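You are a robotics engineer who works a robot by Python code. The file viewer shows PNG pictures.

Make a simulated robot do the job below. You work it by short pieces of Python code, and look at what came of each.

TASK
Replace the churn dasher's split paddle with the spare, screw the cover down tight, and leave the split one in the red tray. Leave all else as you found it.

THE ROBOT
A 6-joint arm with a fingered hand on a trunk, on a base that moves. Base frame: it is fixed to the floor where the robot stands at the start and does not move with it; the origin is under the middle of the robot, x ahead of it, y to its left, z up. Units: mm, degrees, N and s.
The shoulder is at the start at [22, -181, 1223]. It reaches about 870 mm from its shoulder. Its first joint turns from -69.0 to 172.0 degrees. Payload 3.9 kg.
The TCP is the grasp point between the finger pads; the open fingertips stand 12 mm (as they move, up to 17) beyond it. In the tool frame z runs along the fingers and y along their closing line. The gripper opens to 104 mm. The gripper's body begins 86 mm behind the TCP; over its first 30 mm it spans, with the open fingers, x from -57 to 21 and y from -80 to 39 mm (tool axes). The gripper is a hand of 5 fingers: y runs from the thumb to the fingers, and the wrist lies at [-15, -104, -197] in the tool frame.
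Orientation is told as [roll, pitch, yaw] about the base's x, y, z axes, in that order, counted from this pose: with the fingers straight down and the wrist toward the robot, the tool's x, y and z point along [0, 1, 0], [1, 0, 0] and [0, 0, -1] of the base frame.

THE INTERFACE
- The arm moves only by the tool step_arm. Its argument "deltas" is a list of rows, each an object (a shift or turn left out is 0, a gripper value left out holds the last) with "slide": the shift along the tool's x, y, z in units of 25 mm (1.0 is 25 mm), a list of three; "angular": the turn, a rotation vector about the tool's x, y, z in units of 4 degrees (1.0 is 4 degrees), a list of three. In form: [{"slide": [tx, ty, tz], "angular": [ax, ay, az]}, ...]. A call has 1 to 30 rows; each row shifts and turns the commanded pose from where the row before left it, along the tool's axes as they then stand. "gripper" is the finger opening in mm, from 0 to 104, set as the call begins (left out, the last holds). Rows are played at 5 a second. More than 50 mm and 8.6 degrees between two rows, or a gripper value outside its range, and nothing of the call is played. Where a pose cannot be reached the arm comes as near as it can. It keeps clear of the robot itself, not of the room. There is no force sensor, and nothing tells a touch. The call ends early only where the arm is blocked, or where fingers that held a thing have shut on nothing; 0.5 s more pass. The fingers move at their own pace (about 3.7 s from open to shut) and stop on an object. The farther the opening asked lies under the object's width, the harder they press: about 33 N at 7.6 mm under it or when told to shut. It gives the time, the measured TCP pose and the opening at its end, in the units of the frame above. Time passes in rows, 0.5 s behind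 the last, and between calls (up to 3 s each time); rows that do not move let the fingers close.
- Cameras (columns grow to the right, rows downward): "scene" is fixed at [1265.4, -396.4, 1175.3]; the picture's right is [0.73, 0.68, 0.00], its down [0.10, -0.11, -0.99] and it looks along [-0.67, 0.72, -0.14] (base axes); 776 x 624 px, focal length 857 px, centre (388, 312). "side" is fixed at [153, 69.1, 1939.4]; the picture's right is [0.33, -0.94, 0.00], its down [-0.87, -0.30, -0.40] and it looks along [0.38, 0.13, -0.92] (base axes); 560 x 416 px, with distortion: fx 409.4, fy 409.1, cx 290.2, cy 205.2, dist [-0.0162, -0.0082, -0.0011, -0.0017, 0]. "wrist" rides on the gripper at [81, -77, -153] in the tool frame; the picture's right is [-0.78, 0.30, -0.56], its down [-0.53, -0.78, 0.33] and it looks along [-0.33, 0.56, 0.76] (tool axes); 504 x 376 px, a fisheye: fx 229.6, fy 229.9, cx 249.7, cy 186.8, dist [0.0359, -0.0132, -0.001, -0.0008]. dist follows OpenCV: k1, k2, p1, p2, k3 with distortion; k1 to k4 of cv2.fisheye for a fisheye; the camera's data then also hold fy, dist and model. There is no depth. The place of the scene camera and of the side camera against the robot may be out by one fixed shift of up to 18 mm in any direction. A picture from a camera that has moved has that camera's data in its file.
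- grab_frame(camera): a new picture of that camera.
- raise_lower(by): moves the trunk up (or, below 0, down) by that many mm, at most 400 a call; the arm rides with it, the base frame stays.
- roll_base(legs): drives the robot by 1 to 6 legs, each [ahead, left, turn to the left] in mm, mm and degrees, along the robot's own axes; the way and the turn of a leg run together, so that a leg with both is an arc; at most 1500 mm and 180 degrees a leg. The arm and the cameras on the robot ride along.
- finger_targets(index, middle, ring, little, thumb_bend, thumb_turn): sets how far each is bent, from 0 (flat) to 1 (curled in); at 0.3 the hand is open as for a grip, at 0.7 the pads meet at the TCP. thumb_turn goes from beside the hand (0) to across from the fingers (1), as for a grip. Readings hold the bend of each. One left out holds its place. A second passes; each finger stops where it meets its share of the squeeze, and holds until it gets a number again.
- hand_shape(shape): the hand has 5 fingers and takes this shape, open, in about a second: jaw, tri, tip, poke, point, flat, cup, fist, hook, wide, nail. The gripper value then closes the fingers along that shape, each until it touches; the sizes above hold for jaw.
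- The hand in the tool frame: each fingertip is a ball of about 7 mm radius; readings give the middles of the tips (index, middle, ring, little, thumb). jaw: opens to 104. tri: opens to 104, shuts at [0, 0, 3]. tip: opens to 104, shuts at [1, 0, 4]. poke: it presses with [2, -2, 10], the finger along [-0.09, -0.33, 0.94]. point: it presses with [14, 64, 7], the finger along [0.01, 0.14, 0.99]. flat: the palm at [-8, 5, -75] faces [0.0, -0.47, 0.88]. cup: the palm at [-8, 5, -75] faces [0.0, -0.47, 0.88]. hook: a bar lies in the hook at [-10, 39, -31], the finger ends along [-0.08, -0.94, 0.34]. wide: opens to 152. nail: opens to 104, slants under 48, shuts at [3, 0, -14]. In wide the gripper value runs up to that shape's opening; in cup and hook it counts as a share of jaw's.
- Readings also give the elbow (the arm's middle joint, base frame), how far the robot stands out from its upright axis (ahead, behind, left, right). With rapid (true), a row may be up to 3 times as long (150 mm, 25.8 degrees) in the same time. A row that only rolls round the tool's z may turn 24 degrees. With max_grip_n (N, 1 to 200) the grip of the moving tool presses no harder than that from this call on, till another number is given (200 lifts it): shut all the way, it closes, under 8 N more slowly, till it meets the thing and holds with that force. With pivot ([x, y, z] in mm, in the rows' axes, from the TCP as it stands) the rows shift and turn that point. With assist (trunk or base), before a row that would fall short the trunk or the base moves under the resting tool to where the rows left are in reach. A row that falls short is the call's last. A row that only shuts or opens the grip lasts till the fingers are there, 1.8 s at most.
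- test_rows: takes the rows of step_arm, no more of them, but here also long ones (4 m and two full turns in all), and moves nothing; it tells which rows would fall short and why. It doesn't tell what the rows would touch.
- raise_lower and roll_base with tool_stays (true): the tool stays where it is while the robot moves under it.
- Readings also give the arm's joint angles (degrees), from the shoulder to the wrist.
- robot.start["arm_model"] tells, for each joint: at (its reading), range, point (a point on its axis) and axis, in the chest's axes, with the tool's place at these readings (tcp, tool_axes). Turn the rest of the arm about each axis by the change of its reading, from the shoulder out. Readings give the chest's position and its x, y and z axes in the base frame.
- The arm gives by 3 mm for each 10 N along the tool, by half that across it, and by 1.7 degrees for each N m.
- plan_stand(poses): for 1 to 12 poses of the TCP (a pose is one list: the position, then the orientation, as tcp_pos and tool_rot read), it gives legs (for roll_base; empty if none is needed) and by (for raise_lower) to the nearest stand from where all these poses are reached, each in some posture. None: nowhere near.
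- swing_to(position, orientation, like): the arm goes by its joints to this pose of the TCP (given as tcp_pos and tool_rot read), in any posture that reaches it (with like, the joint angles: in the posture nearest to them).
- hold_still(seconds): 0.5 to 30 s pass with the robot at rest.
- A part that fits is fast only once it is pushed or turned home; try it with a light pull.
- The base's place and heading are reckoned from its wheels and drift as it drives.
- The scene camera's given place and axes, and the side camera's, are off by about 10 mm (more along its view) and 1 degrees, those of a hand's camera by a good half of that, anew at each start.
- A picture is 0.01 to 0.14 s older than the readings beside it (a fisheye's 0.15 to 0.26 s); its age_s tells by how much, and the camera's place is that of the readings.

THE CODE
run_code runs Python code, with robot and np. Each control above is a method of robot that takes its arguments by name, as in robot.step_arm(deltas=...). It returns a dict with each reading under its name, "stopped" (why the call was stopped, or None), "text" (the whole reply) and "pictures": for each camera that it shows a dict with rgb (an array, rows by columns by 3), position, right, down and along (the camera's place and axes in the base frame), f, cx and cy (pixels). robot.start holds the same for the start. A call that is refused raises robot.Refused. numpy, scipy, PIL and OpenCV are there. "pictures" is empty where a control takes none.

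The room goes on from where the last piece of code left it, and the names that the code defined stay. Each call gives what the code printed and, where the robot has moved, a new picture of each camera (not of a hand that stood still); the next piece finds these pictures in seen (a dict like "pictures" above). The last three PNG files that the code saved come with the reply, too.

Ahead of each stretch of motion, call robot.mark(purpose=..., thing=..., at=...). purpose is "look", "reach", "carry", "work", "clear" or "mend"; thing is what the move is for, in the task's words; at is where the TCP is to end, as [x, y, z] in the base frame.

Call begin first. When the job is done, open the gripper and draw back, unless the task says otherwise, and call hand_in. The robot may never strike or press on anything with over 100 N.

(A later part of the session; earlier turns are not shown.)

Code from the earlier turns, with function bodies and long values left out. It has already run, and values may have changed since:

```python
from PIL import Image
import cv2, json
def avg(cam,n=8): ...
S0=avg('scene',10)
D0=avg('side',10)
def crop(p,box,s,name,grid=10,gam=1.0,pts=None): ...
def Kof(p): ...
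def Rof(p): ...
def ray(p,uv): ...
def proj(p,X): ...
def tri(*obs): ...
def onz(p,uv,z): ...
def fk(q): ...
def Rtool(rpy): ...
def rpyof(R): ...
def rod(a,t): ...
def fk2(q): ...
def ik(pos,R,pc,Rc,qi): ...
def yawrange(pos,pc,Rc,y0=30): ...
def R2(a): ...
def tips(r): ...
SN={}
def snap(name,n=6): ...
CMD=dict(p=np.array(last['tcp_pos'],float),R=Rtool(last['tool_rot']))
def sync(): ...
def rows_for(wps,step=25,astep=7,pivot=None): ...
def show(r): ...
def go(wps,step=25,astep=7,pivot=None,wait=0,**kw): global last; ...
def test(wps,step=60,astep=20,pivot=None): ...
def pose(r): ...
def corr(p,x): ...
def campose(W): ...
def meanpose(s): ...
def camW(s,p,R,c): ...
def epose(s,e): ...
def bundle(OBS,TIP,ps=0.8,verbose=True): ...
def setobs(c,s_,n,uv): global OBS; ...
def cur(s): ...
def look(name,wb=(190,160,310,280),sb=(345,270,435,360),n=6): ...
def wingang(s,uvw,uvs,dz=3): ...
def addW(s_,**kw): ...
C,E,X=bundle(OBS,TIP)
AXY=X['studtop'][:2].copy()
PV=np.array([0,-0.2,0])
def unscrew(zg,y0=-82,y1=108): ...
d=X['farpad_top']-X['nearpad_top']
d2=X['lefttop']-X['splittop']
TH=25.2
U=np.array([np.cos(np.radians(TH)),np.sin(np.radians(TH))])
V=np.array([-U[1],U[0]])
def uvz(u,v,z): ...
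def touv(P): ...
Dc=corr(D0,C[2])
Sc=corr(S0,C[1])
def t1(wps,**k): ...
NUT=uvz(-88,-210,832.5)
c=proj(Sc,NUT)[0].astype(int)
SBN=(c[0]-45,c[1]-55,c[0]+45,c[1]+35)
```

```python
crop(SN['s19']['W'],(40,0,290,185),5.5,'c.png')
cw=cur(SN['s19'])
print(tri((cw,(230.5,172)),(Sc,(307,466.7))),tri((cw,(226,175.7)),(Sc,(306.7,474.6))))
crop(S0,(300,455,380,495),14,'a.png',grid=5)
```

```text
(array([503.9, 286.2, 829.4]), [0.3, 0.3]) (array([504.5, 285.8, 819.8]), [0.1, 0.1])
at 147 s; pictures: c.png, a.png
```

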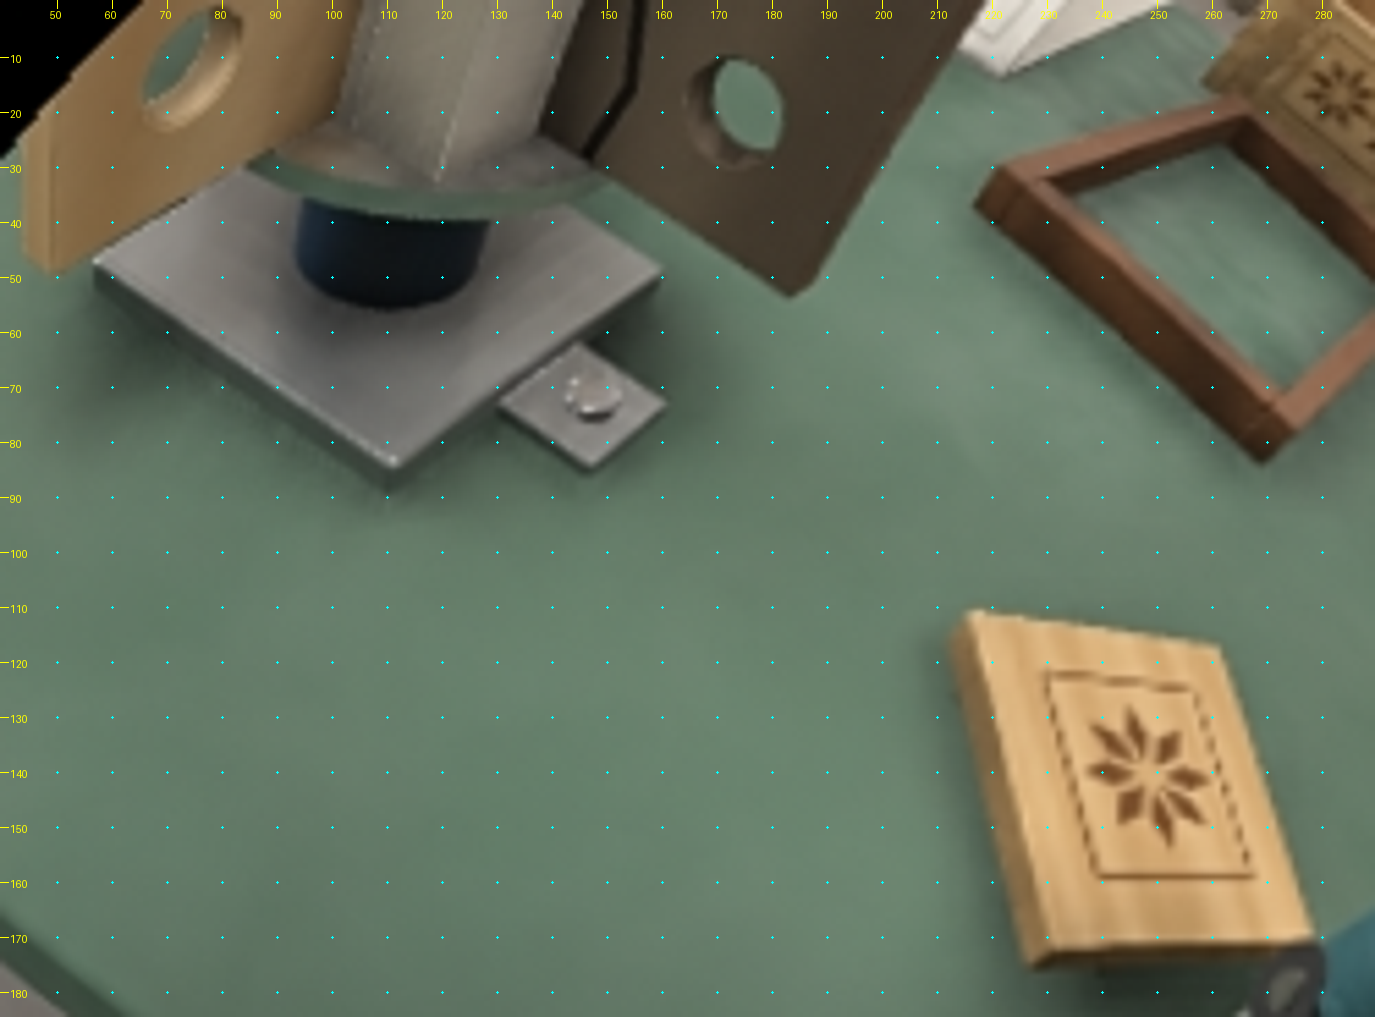

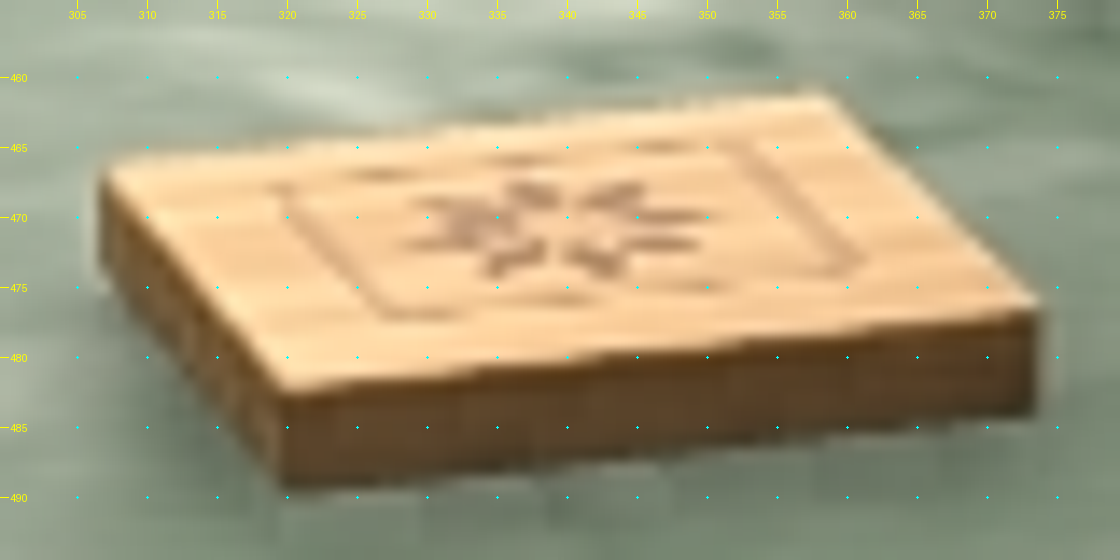

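```python
CMD['p']=CMD['p']+[0,-0.3,-1.1]
go([(uvz(-88,-210,832.4),[0,0,25])],pivot=PV,step=2.5,wait=1)
robot.mark(purpose='clear',thing='wing nut',at=uvz(-88,-210,865))
go([],gripper=34,wait=1)
s=look('s20',wb=(190,170,310,290),sb=SBN)
import shutil;shutil.copy('a.png','c.png')
ZC=967.7
robot.mark(purpose='reach',thing='cover',at=[*map(float,AXY),ZC])
go([(uvz(-88,-210,865),[0,0,25],12),(uvz(-80,-190,950),[0,0,25]),(uvz(-45,-105,1012),[0,0,25]),(uvz(-8,-18,1022),[0,0,25]),(uvz(0,0,1008),[0,0,25],12),(uvz(0,0,985),[0,0,25],10)],pivot=PV,step=30,gripper=52,wait=1)
s=look('s21',wb=(170,150,310,290),sb=(345,280,435,370))
```

```text
t 148.0 pos [479.3, 233.0, 833.7] rot [0.0, -0.3, 25.1] gap 12.1 stopped None | cmd [481.3 234.7 832.4] [ 0.  0. 25.]
  q [6.2, 43.9, 0.0, 73.0, 57.0, -48.4, -22.4] tips [[9.4, 10.7, 4.7], [-9.5, 12.0, 4.1], [-25.8, -4.4, -65.0], [-37.0, -5.0, -71.1], [0.1, -17.2, 3.0]] chest [-144.8, 565.0, 1334.2]
t 149.5 pos [479.4, 232.8, 833.8] rot [0.0, -0.3, 25.1] gap 32.7 stopped None | cmd [481.3 234.7 832.4] [ 0.  0. 25.]
  q [6.2, 43.9, 0.0, 72.9, 57.1, -48.4, -22.4] tips [[9.1, 23.6, 5.2], [-8.9, 23.1, 3.2], [-25.5, -7.2, -55.7], [-36.0, -7.9, -61.6], [-0.2, -25.2, 3.2]] chest [-144.9, 565.0, 1334.2]
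  campose [480.4 235.  832.5] [-0.02 -0.3  24.87]
t 153.9 pos [469.1, 461.5, 986.6] rot [0.1, -0.1, 25.1] gap 51.4 stopped None | cmd [471.5 462.2 985. ] [ 0.  0. 25.]
  q [17.4, 19.4, 0.0, 106.0, 21.2, -85.1, 1.1] tips [[7.0, 33.3, 5.4], [-9.1, 33.4, 4.1], [-24.3, -6.9, -55.0], [-36.0, -7.9, -61.6], [-0.2, -33.9, 2.4]] chest [-144.9, 568.1, 1334.4]
  campose [470.6 463.5 984.7] [ 0.13 -0.15 24.96]
at 154 s; pictures: scene, wrist, side, c.png, a.png, b.png
```

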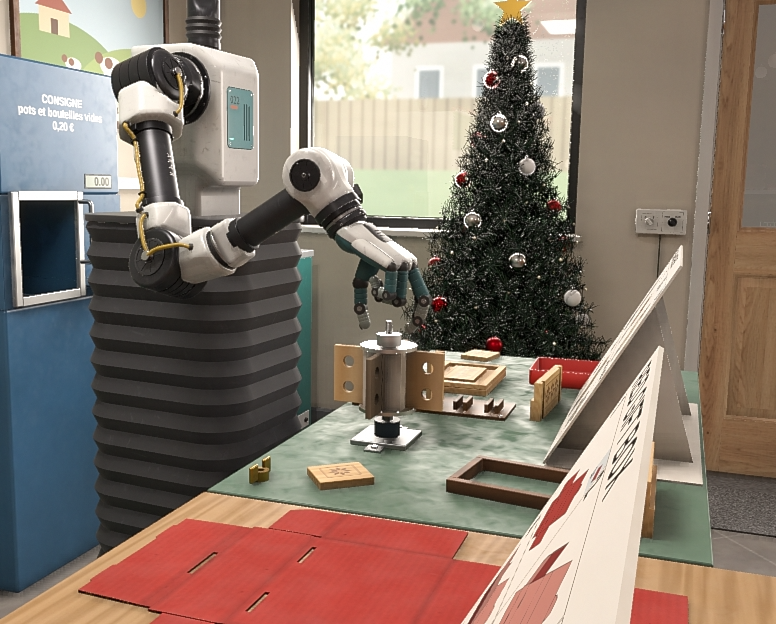

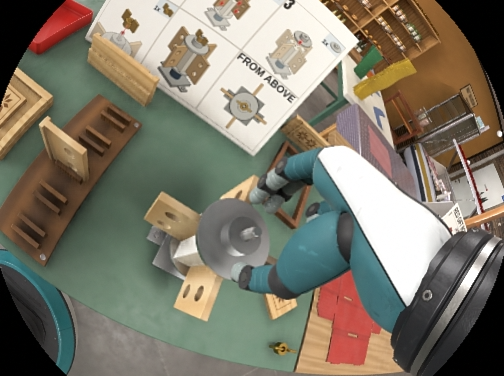

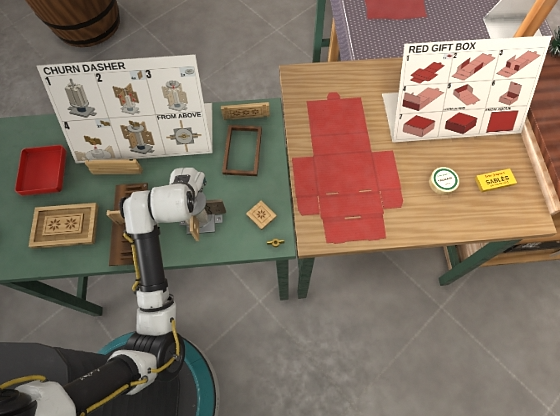

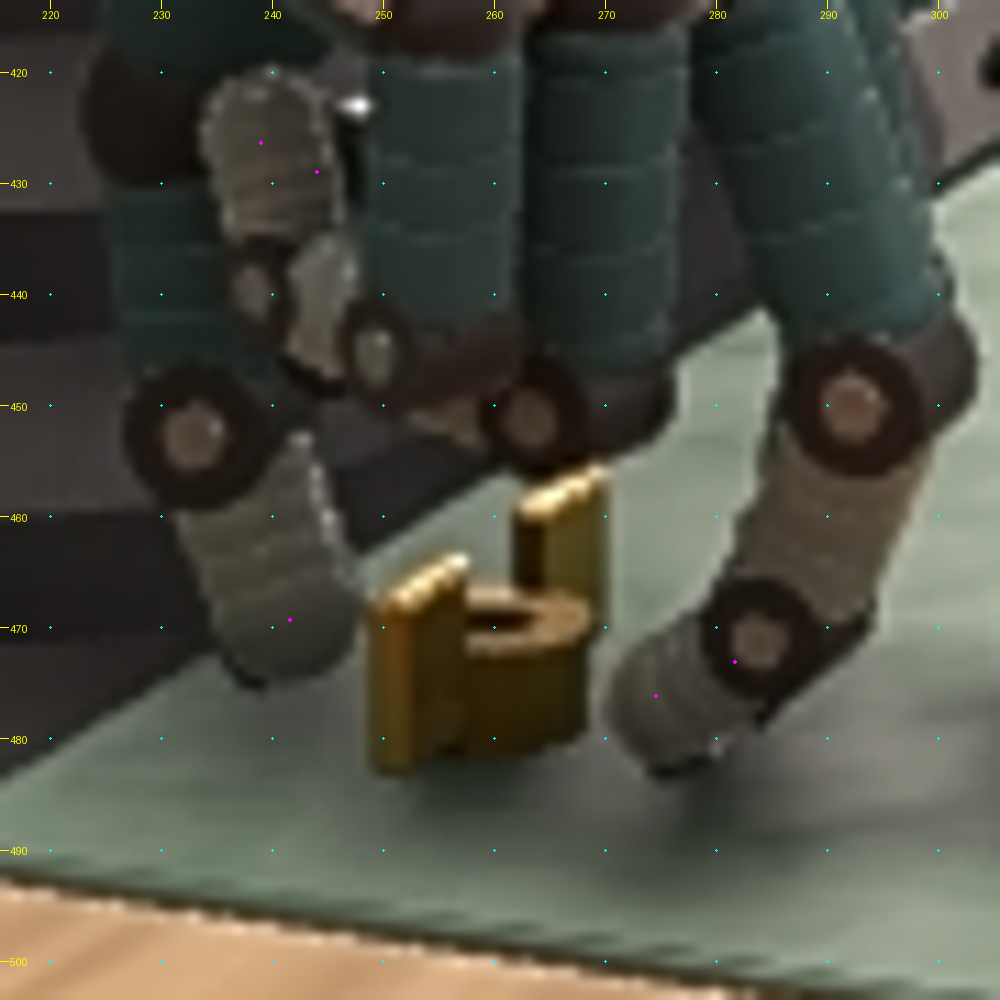

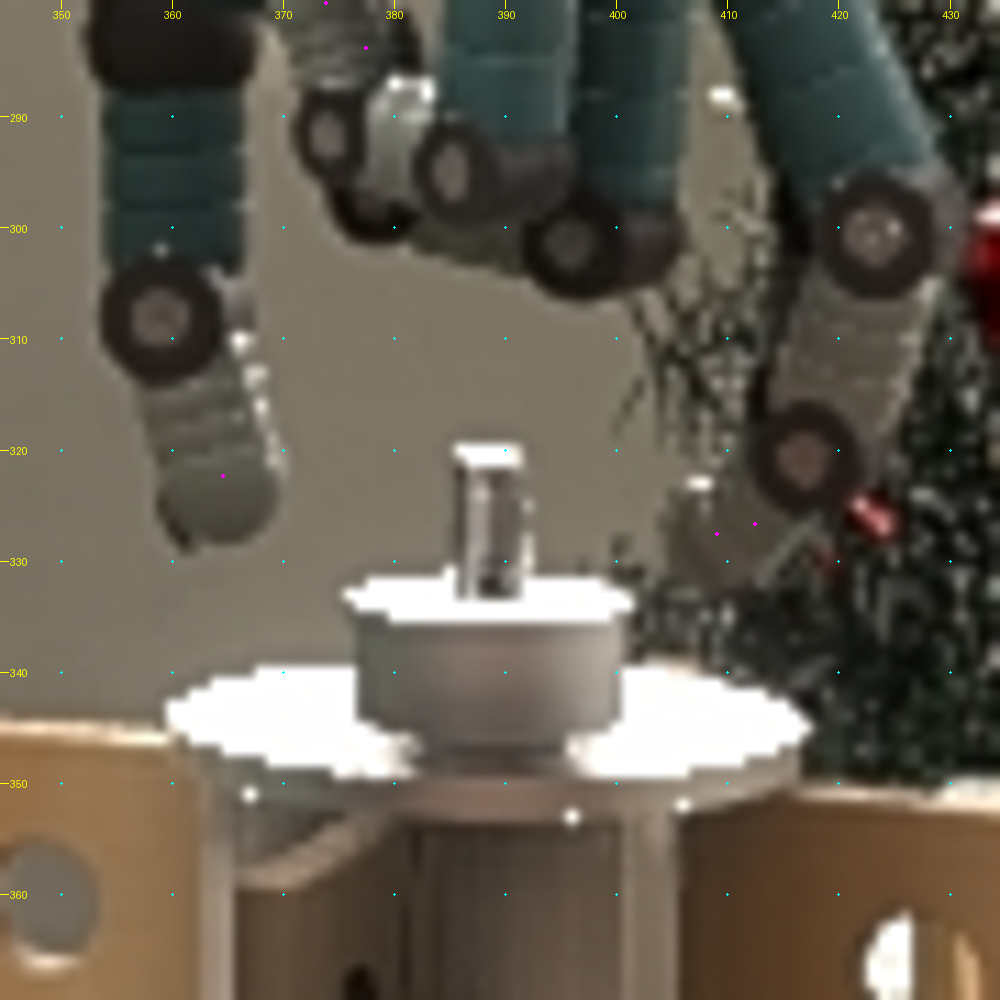

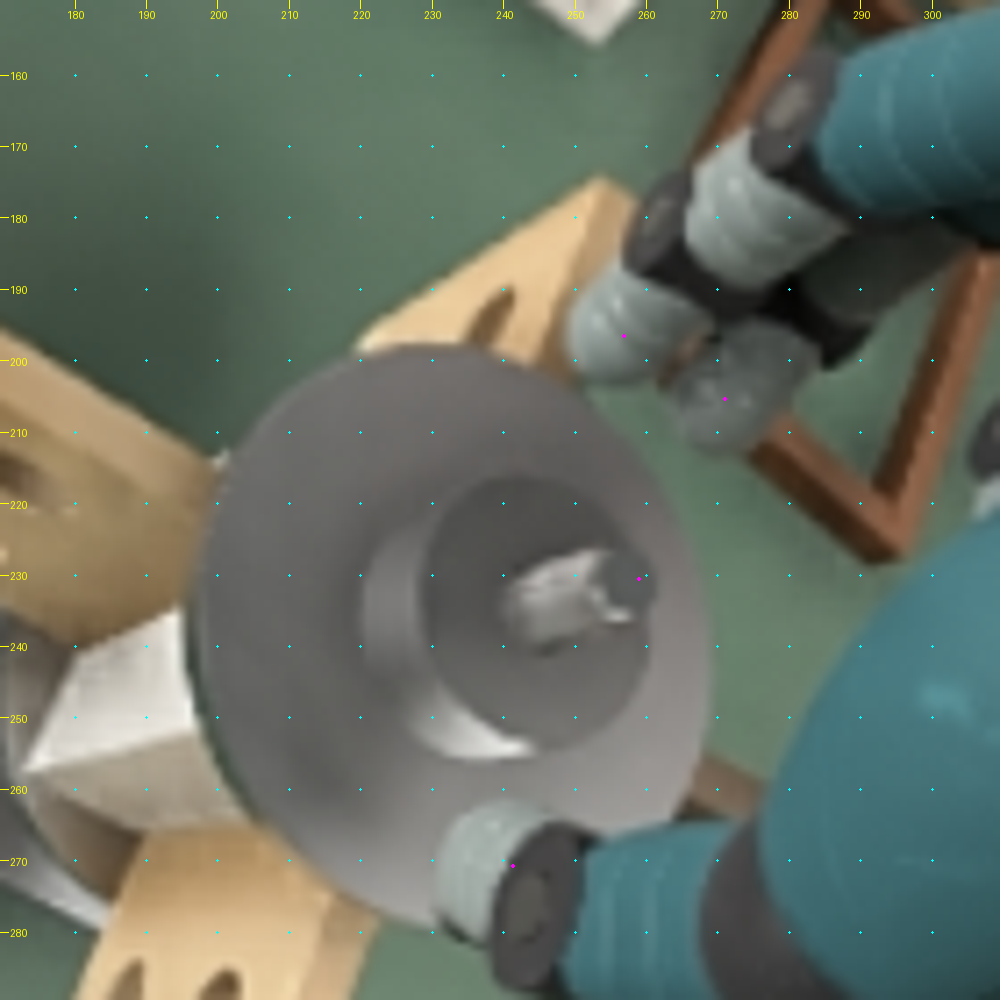

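```python
def fix_by(s,uv,P,w=1.0,z=None):
    # true TCP from a known point seen by the wrist camera (z from readings)
    p,R=meanpose(s);p=p.copy()
    if z is not None:p[2]=z
    b=onz(camW(s,p,R,C[0]),uv,P[2]);t=p+(np.array(P)-b);print('true',t.round(1),'off',(t-CMD['p']).round(1));CMD['p']=CMD['p']+w*(t-CMD['p'])
fix_by(SN['s21'],(257.5,231),X['studtop'],z=985.3)
go([(uvz(0,0,ZC),[0,0,25])],pivot=PV,step=6)
robot.mark(purpose='carry',thing='cover (set aside on the table)',at=uvz(-72,-112,838))
go([],gripper=0,wait=5,max_grip_n=12)
s=look('s22',wb=(180,160,310,290),sb=(345,280,435,370));shutil.copy('b.png','c.png')
go([(uvz(0,0,ZC+12),[0,0,25])],pivot=PV,step=3,wait=1)
s=look('s23',wb=(180,160,310,290),sb=(345,280,435,370))
```

```text
true [471.6 461.8 985.3] off [ 0.1 -0.4  0.3]
t 155.0 pos [469.6, 463.2, 968.8] rot [0.2, -0.2, 24.9] gap 51.4 stopped None | cmd [471.5 462.2 967.7] [ 0.  0. 25.]
  q [16.1, 18.7, 0.0, 104.3, 20.5, -82.3, 0.3] tips [[7.0, 33.3, 5.4], [-9.1, 33.4, 4.1], [-24.3, -6.9, -55.0], [-36.0, -7.9, -61.6], [-0.2, -33.9, 2.4]] chest [-145.0, 568.1, 1334.4]
t 157.2 pos [471.6, 462.7, 967.8] rot [0.1, 0.0, 25.0] gap 24.6 stopped None | cmd [471.5 462.2 967.7] [ 0.  0. 25.]
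  q [16.2, 18.7, 0.0, 104.2, 20.5, -82.3, 0.3] tips [[8.8, 17.8, 3.3], [-9.7, 18.6, 3.9], [-24.8, -6.8, -64.1], [-35.9, -6.9, -69.1], [0.1, -22.9, 3.1]] chest [-144.4, 568.5, 1334.4]
  campose [470.7 463.6 967.1] [ 0.17 -0.07 24.95]
t 158.4 pos [471.0, 462.7, 979.6] rot [0.1, 0.0, 25.0] gap 24.3 stopped None | cmd [471.5 462.2 979.7] [ 0.  0. 25.]
  q [17.0, 19.2, 0.0, 105.3, 20.9, -84.1, 0.8] tips [[8.8, 17.8, 3.3], [-8.3, 18.1, 4.0], [-25.4, -4.2, -65.2], [-36.7, -5.7, -70.0], [0.1, -22.9, 3.1]] chest [-144.3, 568.4, 1335.0]
  campose [471.2 464.6 980.2] [ 0.09 -0.27 24.86]
at 158 s; pictures: scene, wrist, side, c.png, a.png, b.png
```

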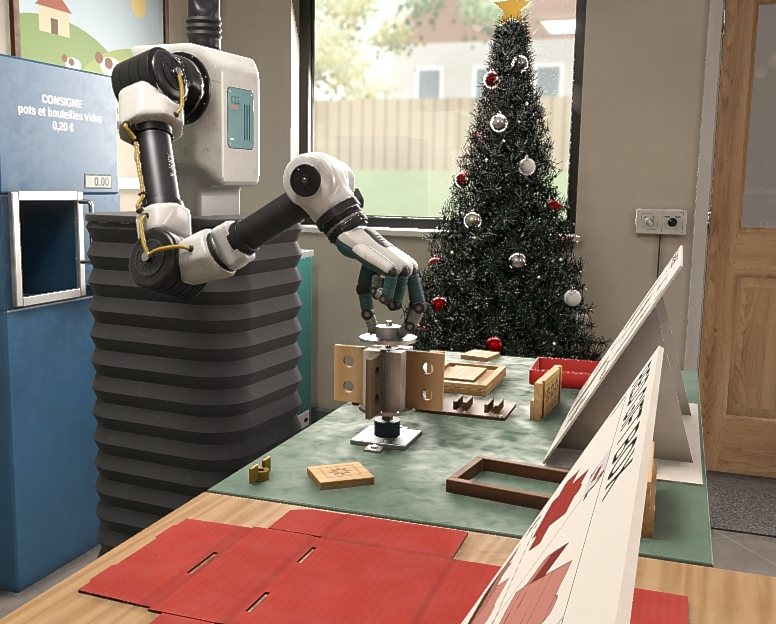

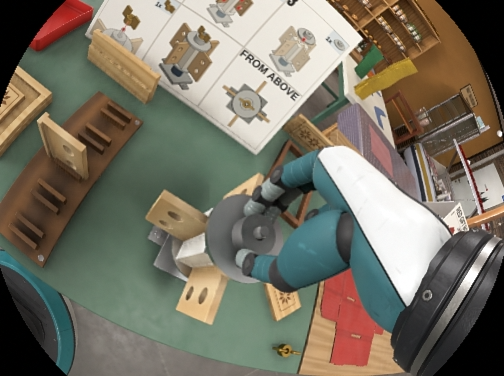

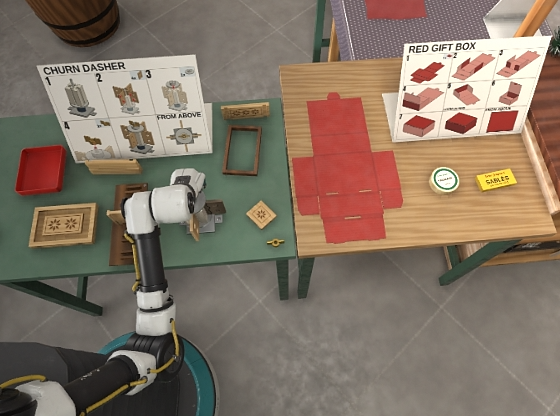

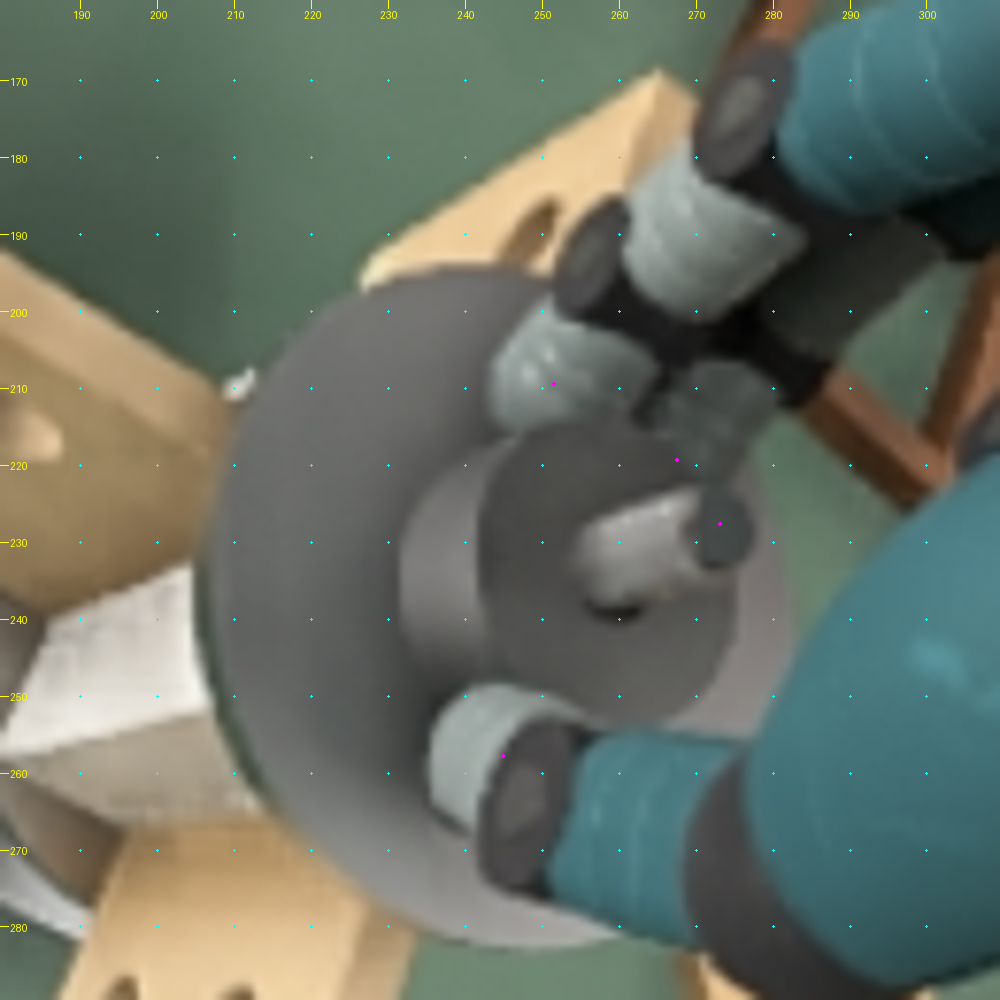

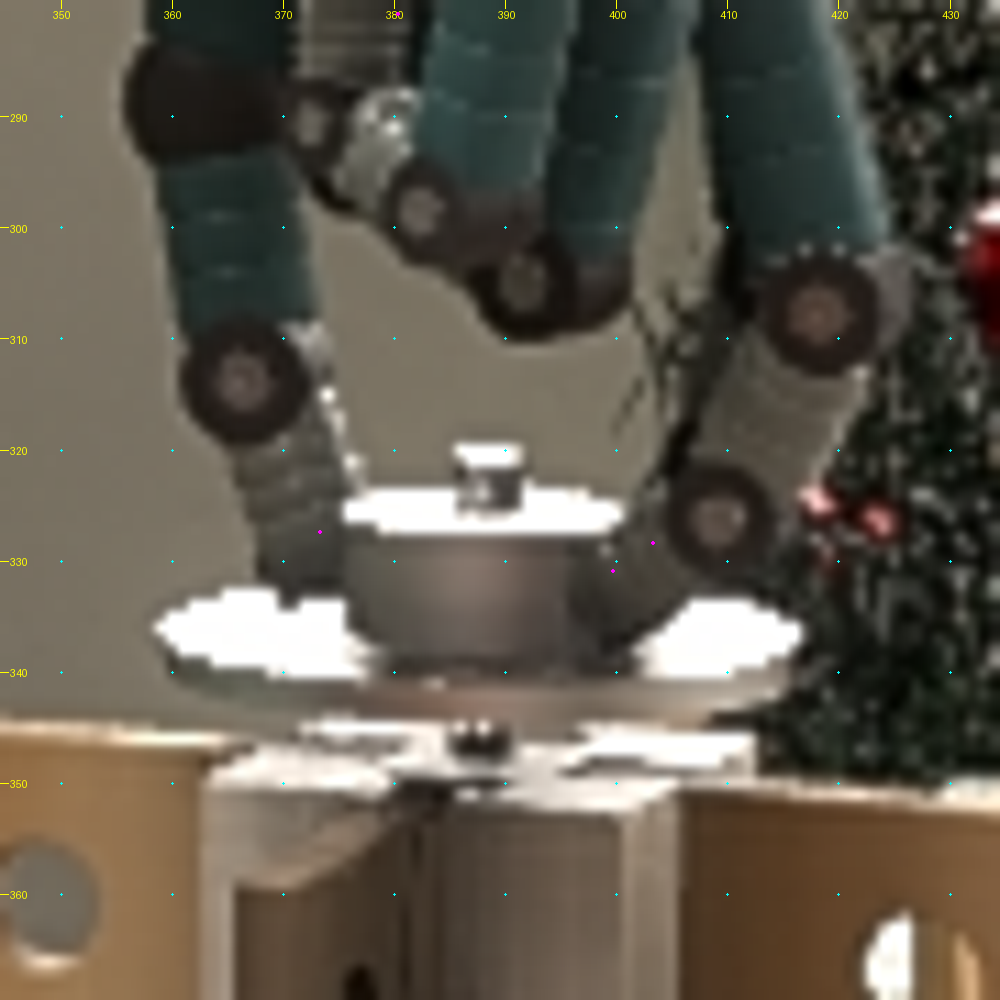

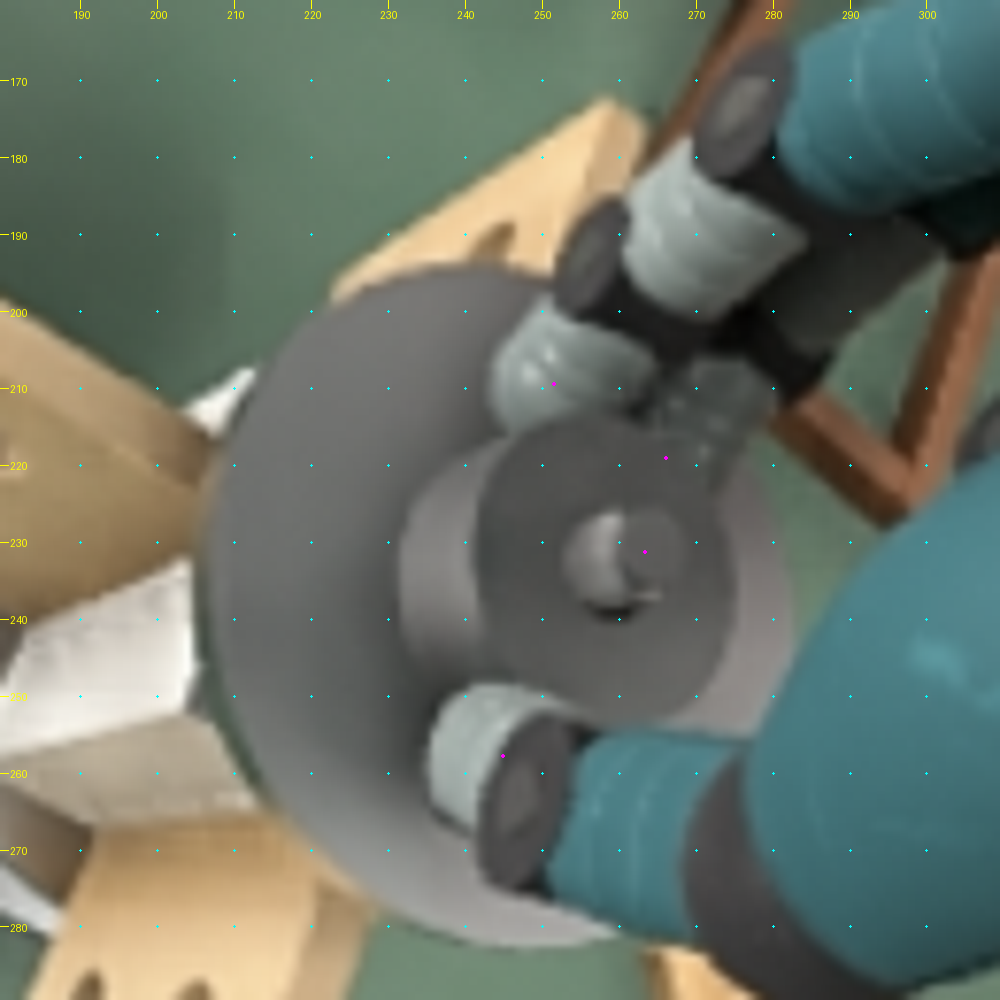

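```python
go([(uvz(0,0,1010),[0,0,25],4),(uvz(0,0,1020),[0,0,25],6)],pivot=PV,wait=1)
s=look('s24',wb=(180,160,310,290),sb=(345,270,435,360));shutil.copy('a.png','c.png')
go([(uvz(-55,-85,1012),[0,0,25]),(uvz(-72,-115,965),[0,0,25]),(uvz(-72,-115,865),[0,0,25]),(uvz(-72,-115,845),[0,0,25],10),(uvz(-72,-115,838.3),[0,0,25],3)],pivot=PV,step=22,wait=1)
c=proj(Sc,uvz(-72,-115,835))[0].astype(int);SBC=(c[0]-50,c[1]-60,c[0]+50,c[1]+40)
s=look('s25',wb=(180,160,310,290),sb=SBC)
```

```text
t 161.0 pos [470.4, 461.7, 1020.7] rot [0.1, 0.0, 25.0] gap 24.3 stopped None | cmd [ 471.5  462.2 1020. ] [ 0.  0. 25.]
  q [20.2, 20.6, 0.0, 108.8, 22.6, -90.4, 2.6] tips [[8.8, 17.8, 3.3], [-8.3, 18.1, 4.0], [-25.4, -4.2, -65.2], [-36.7, -5.7, -70.0], [1.5, -22.5, 2.8]] chest [-144.8, 568.0, 1335.0]
  campose [ 470.2  462.6 1019.9] [ 0.15 -0.04 24.79]
t 165.1 pos [454.8, 329.1, 838.7] rot [0.1, -0.1, 25.0] gap 24.3 stopped None | cmd [455.3 327.5 838.3] [ 0.  0. 25.]
  q [1.3, 35.1, 0.0, 88.9, 39.1, -53.4, -6.8] tips [[8.8, 17.8, 3.3], [-8.3, 18.1, 4.0], [-25.4, -4.2, -65.2], [-36.7, -5.7, -70.0], [1.5, -22.5, 2.8]] chest [-144.9, 566.3, 1333.5]
  campose [456.3 329.6 838.9] [ 0.14 -0.26 24.84]
at 165 s; pictures: scene, wrist, side, c.png, a.png, b.png
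```

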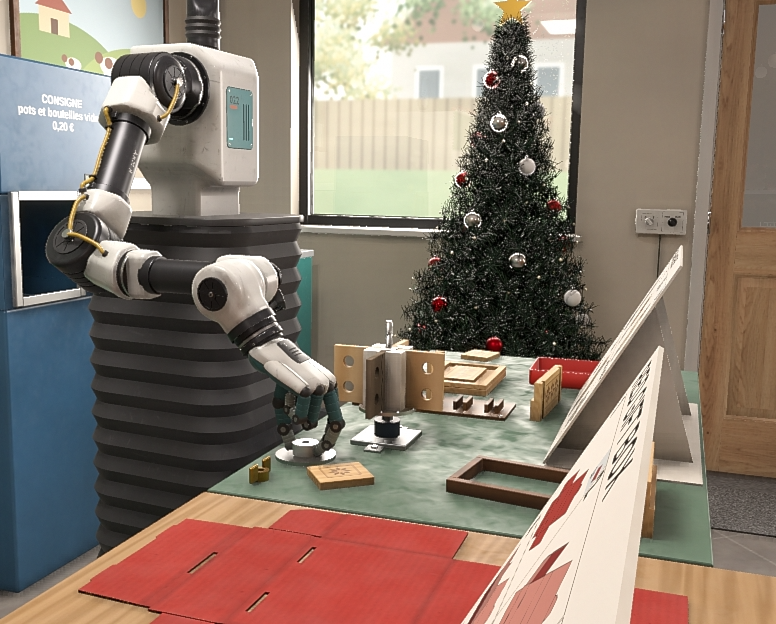

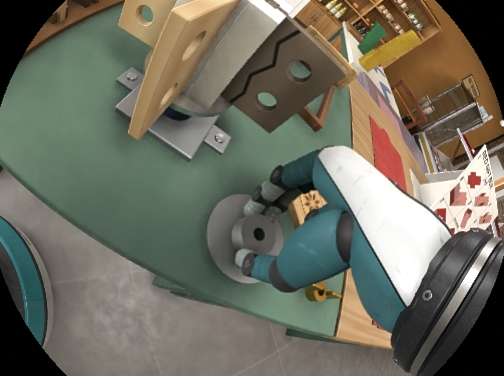

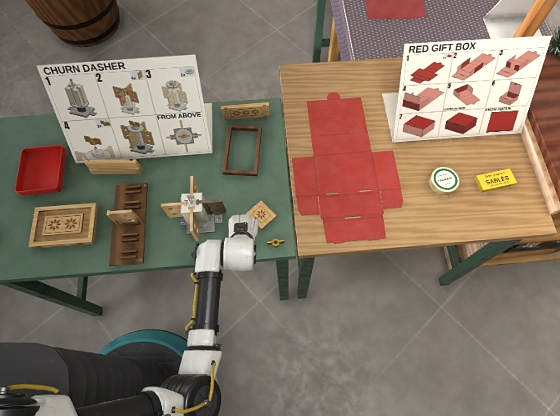

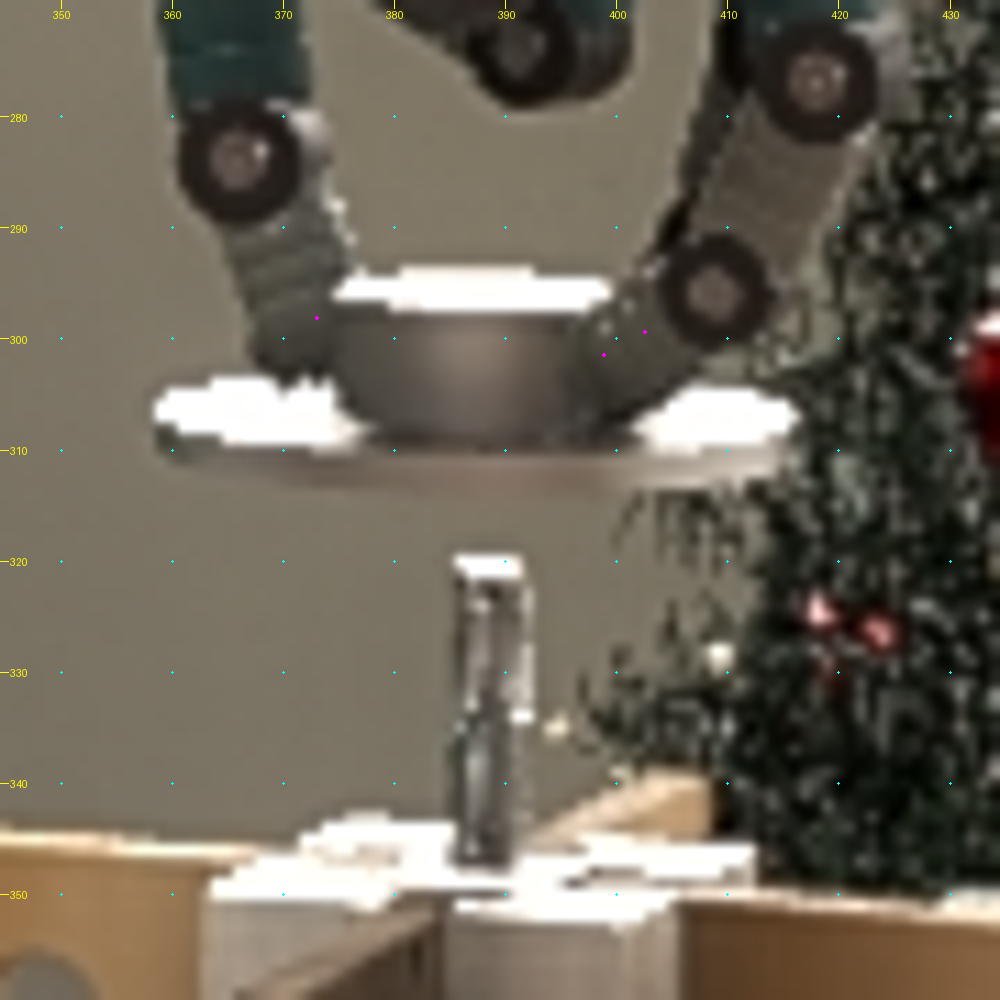

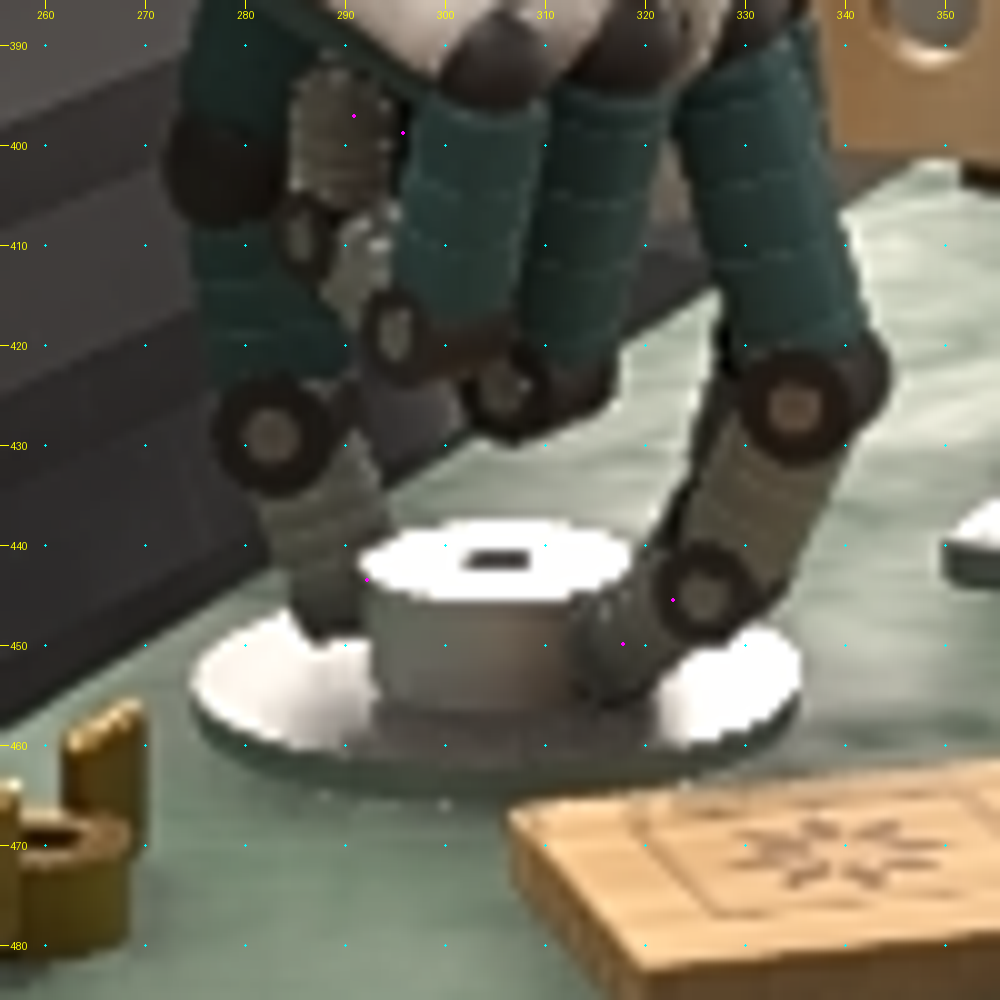

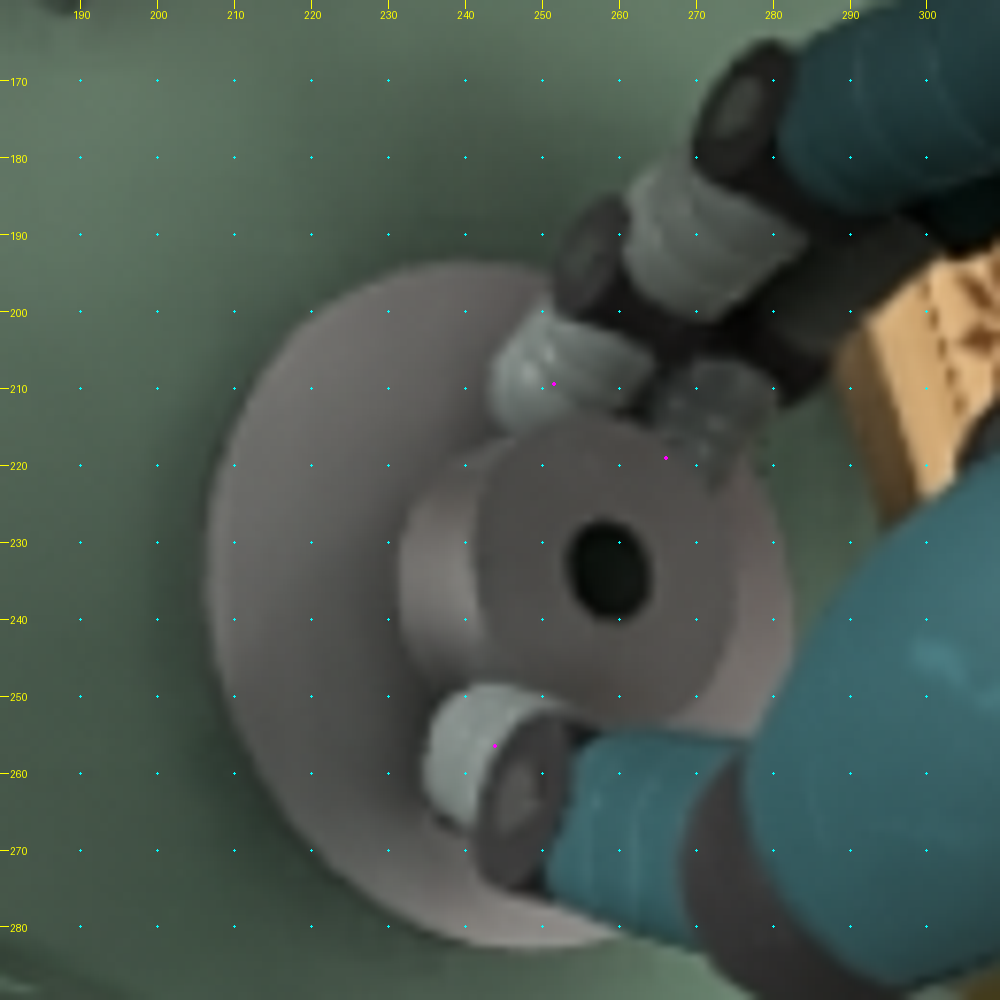

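```python
go([(uvz(-72,-115,837.3),[0,0,25])],pivot=PV)
robot.mark(purpose='clear',thing='cover',at=uvz(-72,-115,870))
go([],gripper=46,wait=1)
s=snap('s26')
robot.mark(purpose='reach',thing='split paddle',at=uvz(0,-56,938))
go([(uvz(-72,-115,865),[0,0,25],12),(uvz(-70,-113,960),[0,0,25]),(uvz(-45,-92,988),[0,0,25]),(uvz(-8,-62,990),[0,0,TH]),(uvz(0,-56,975),[0,0,TH],10)],pivot=PV,step=25,wait=2)
s=look('s27',wb=(130,140,300,280),sb=(335,290,435,390))
```

```text
t 165.9 pos [453.7, 329.6, 837.2] rot [0.1, -0.1, 25.0] gap 25.0 stopped None | cmd [455.3 327.5 837.3] [ 0.  0. 25.]
  q [1.3, 35.1, 0.0, 88.7, 39.2, -53.2, -7.0] tips [[8.8, 17.8, 3.3], [-7.6, 20.1, 3.9], [-25.4, -4.2, -65.2], [-36.7, -5.7, -70.0], [-0.4, -23.4, 3.4]] chest [-145.0, 566.2, 1333.5]
t 168.2 pos [455.6, 328.1, 837.6] rot [-0.1, -0.2, 25.0] gap 46.3 stopped None | cmd [455.3 327.5 837.3] [ 0.  0. 25.]
  q [1.6, 35.0, 0.0, 88.3, 39.3, -53.1, -7.3] tips [[8.7, 29.9, 3.8], [-7.2, 30.0, 3.4], [-24.8, -7.0, -54.1], [-35.6, -8.7, -60.1], [0.3, -30.6, 3.5]] chest [-145.2, 566.4, 1333.5]
t 171.4 pos [497.6, 412.6, 975.3] rot [0.1, -0.1, 25.5] gap 47.0 stopped None | cmd [495.4 411.5 975. ] [ 0.   0.  25.2]
  q [17.7, 28.5, 0.0, 99.2, 30.6, -78.5, -0.4] tips [[8.7, 29.9, 3.8], [-8.1, 30.1, 3.3], [-24.8, -7.0, -54.1], [-35.6, -8.7, -60.1], [0.3, -30.6, 3.5]] chest [-143.7, 567.3, 1333.8]
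  campose [496.8 413.4 975.8] [ 0.2  -0.12 25.47]
at 171 s; pictures: scene, wrist, side, a.png, b.png
```

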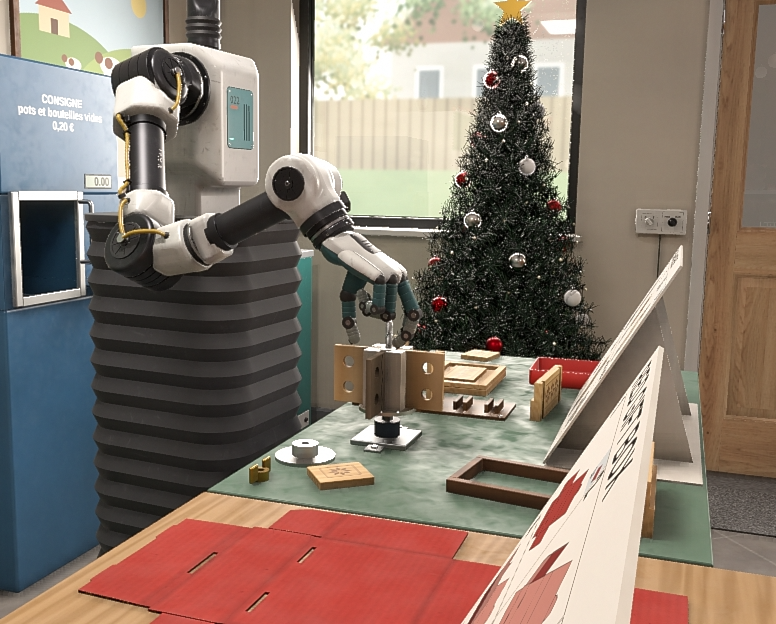

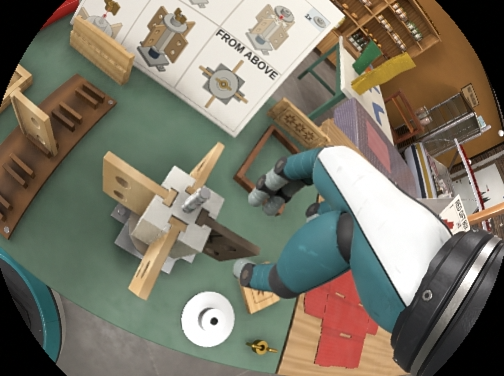

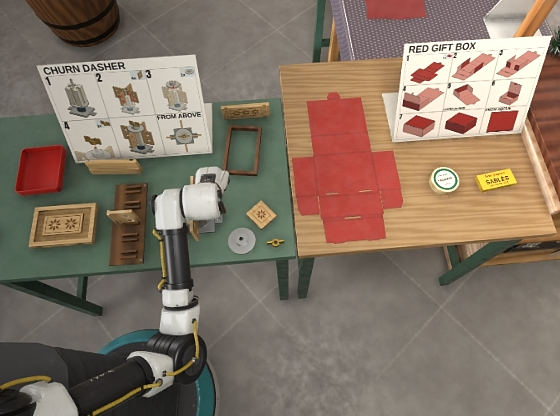

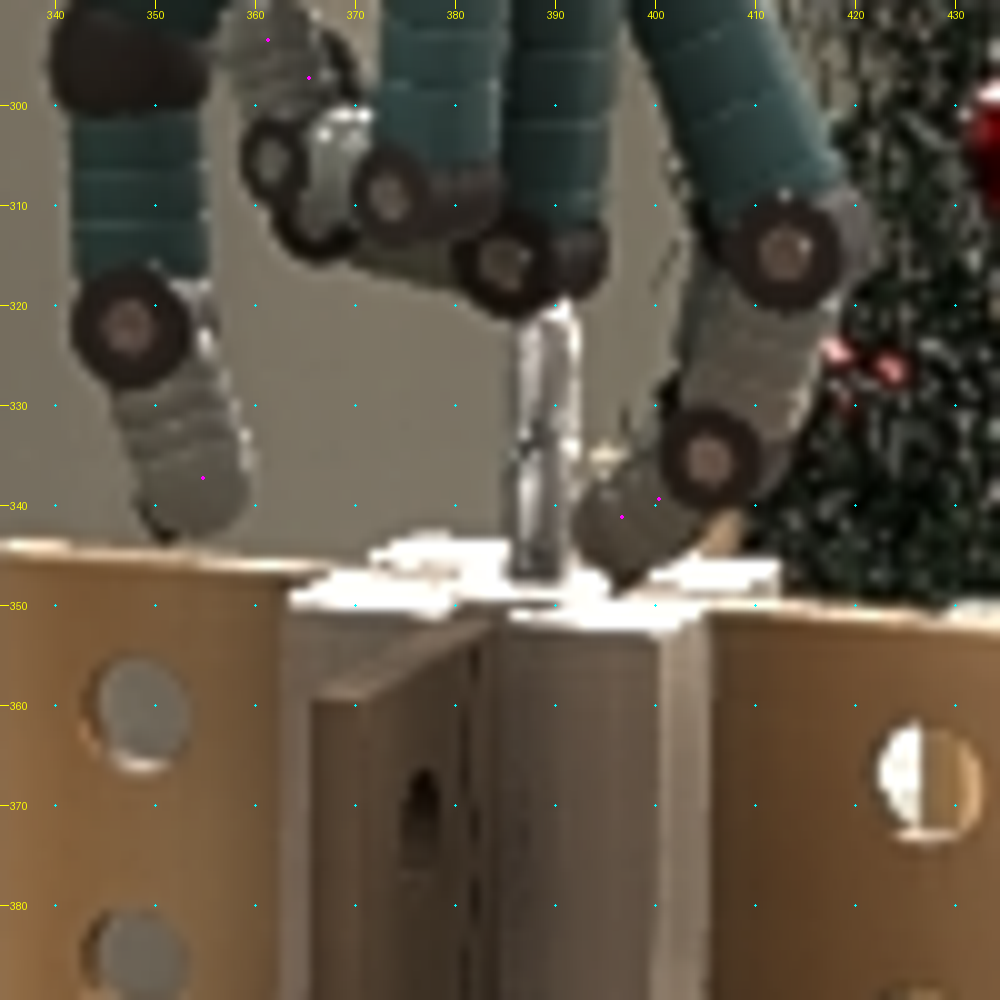

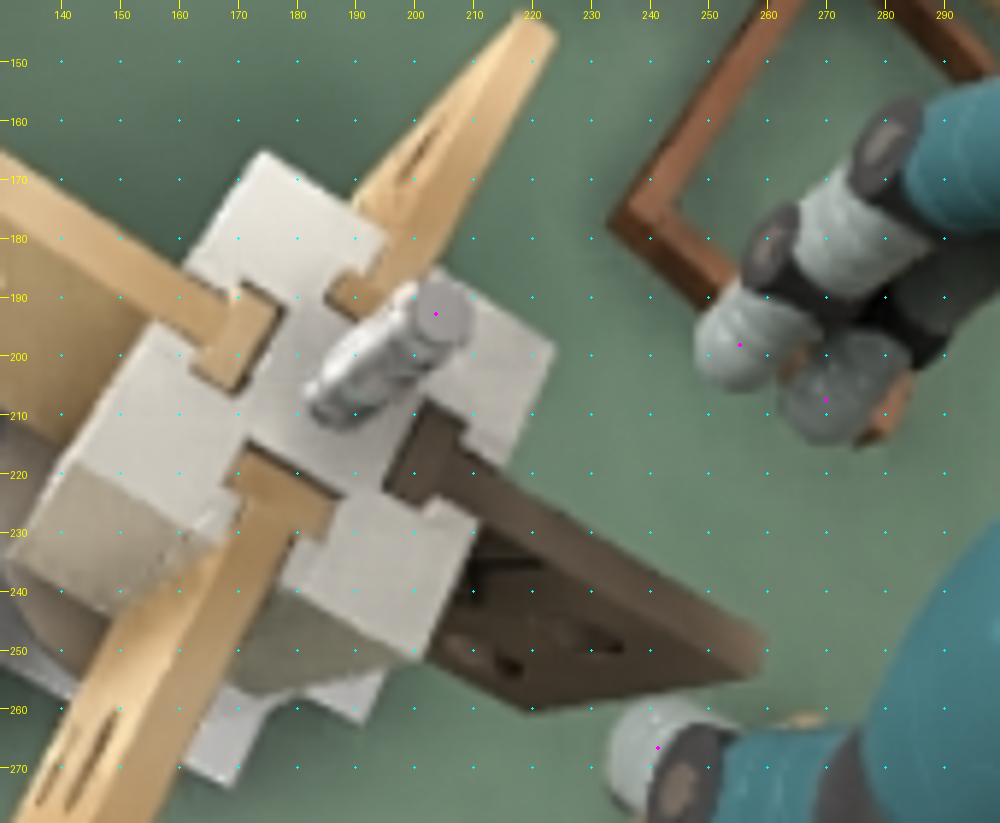

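```python
from PIL import ImageDraw
def rect(cam,O,ex,ey,xr,yr,s,name,grid=5,segs=None,gam=1):
    xs=np.arange(xr[0],xr[1],1/s);ys=np.arange(yr[1],yr[0],-1/s)
    G=np.array(O,float)+xs[None,:,None]*np.array(ex)+ys[:,None,None]*np.array(ey)
    if cam.get('model')=='fisheye': uv=proj(cam,G.reshape(-1,3))
    else:
        c=(G.reshape(-1,3)-cam['position'])@Rof(cam).T;uv=np.c_[cam['cx']+cam['f']*c[:,0]/c[:,2],cam['cy']+cam['f']*c[:,1]/c[:,2]]
    uv=uv.reshape(len(ys),len(xs),2).astype(np.float32)
    a=cv2.remap(np.asarray(cam['rgb']).astype(np.float32),uv[...,0],uv[...,1],cv2.INTER_CUBIC)
    im=Image.fromarray((255*(np.clip(a,0,255)/255)**gam).astype(np.uint8));d=ImageDraw.Draw(im)
    T=lambda x,y:((x-xr[0])*s,(yr[1]-y)*s)
    for x in range(int(np.ceil(xr[0]/grid))*grid,int(xr[1]),grid):
        d.text((T(x,0)[0]-6,2),str(x),fill=(255,255,0))
        for y in range(int(np.ceil(yr[0]/grid))*grid,int(yr[1]),grid):
            X_,Y_=T(x,y);d.ellipse([X_-1,Y_-1,X_+1,Y_+1],fill=(0,255,255));d.text((2,Y_-5),str(y),fill=(255,255,0))
    for sg in segs or []: d.line([T(*q) for q in sg],fill=(255,0,255))
    if name: im.save(name)
    return a
U3=np.r_[U,0];V3=np.r_[V,0]
s=SN['s27'];cw=cur(s)
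# picture axes: right = -v (outward along the split paddle), up = u
rect(cw,uvz(0,0,949.5),-V3,U3,(-90,90),(-90,90),7,'a.png',grid=10)
rect(cw,uvz(0,0,949.5),-V3,U3,(-32,38),(-32,32),18,'b.png')
```

```text
at 171 s; pictures: a.png, b.png
```

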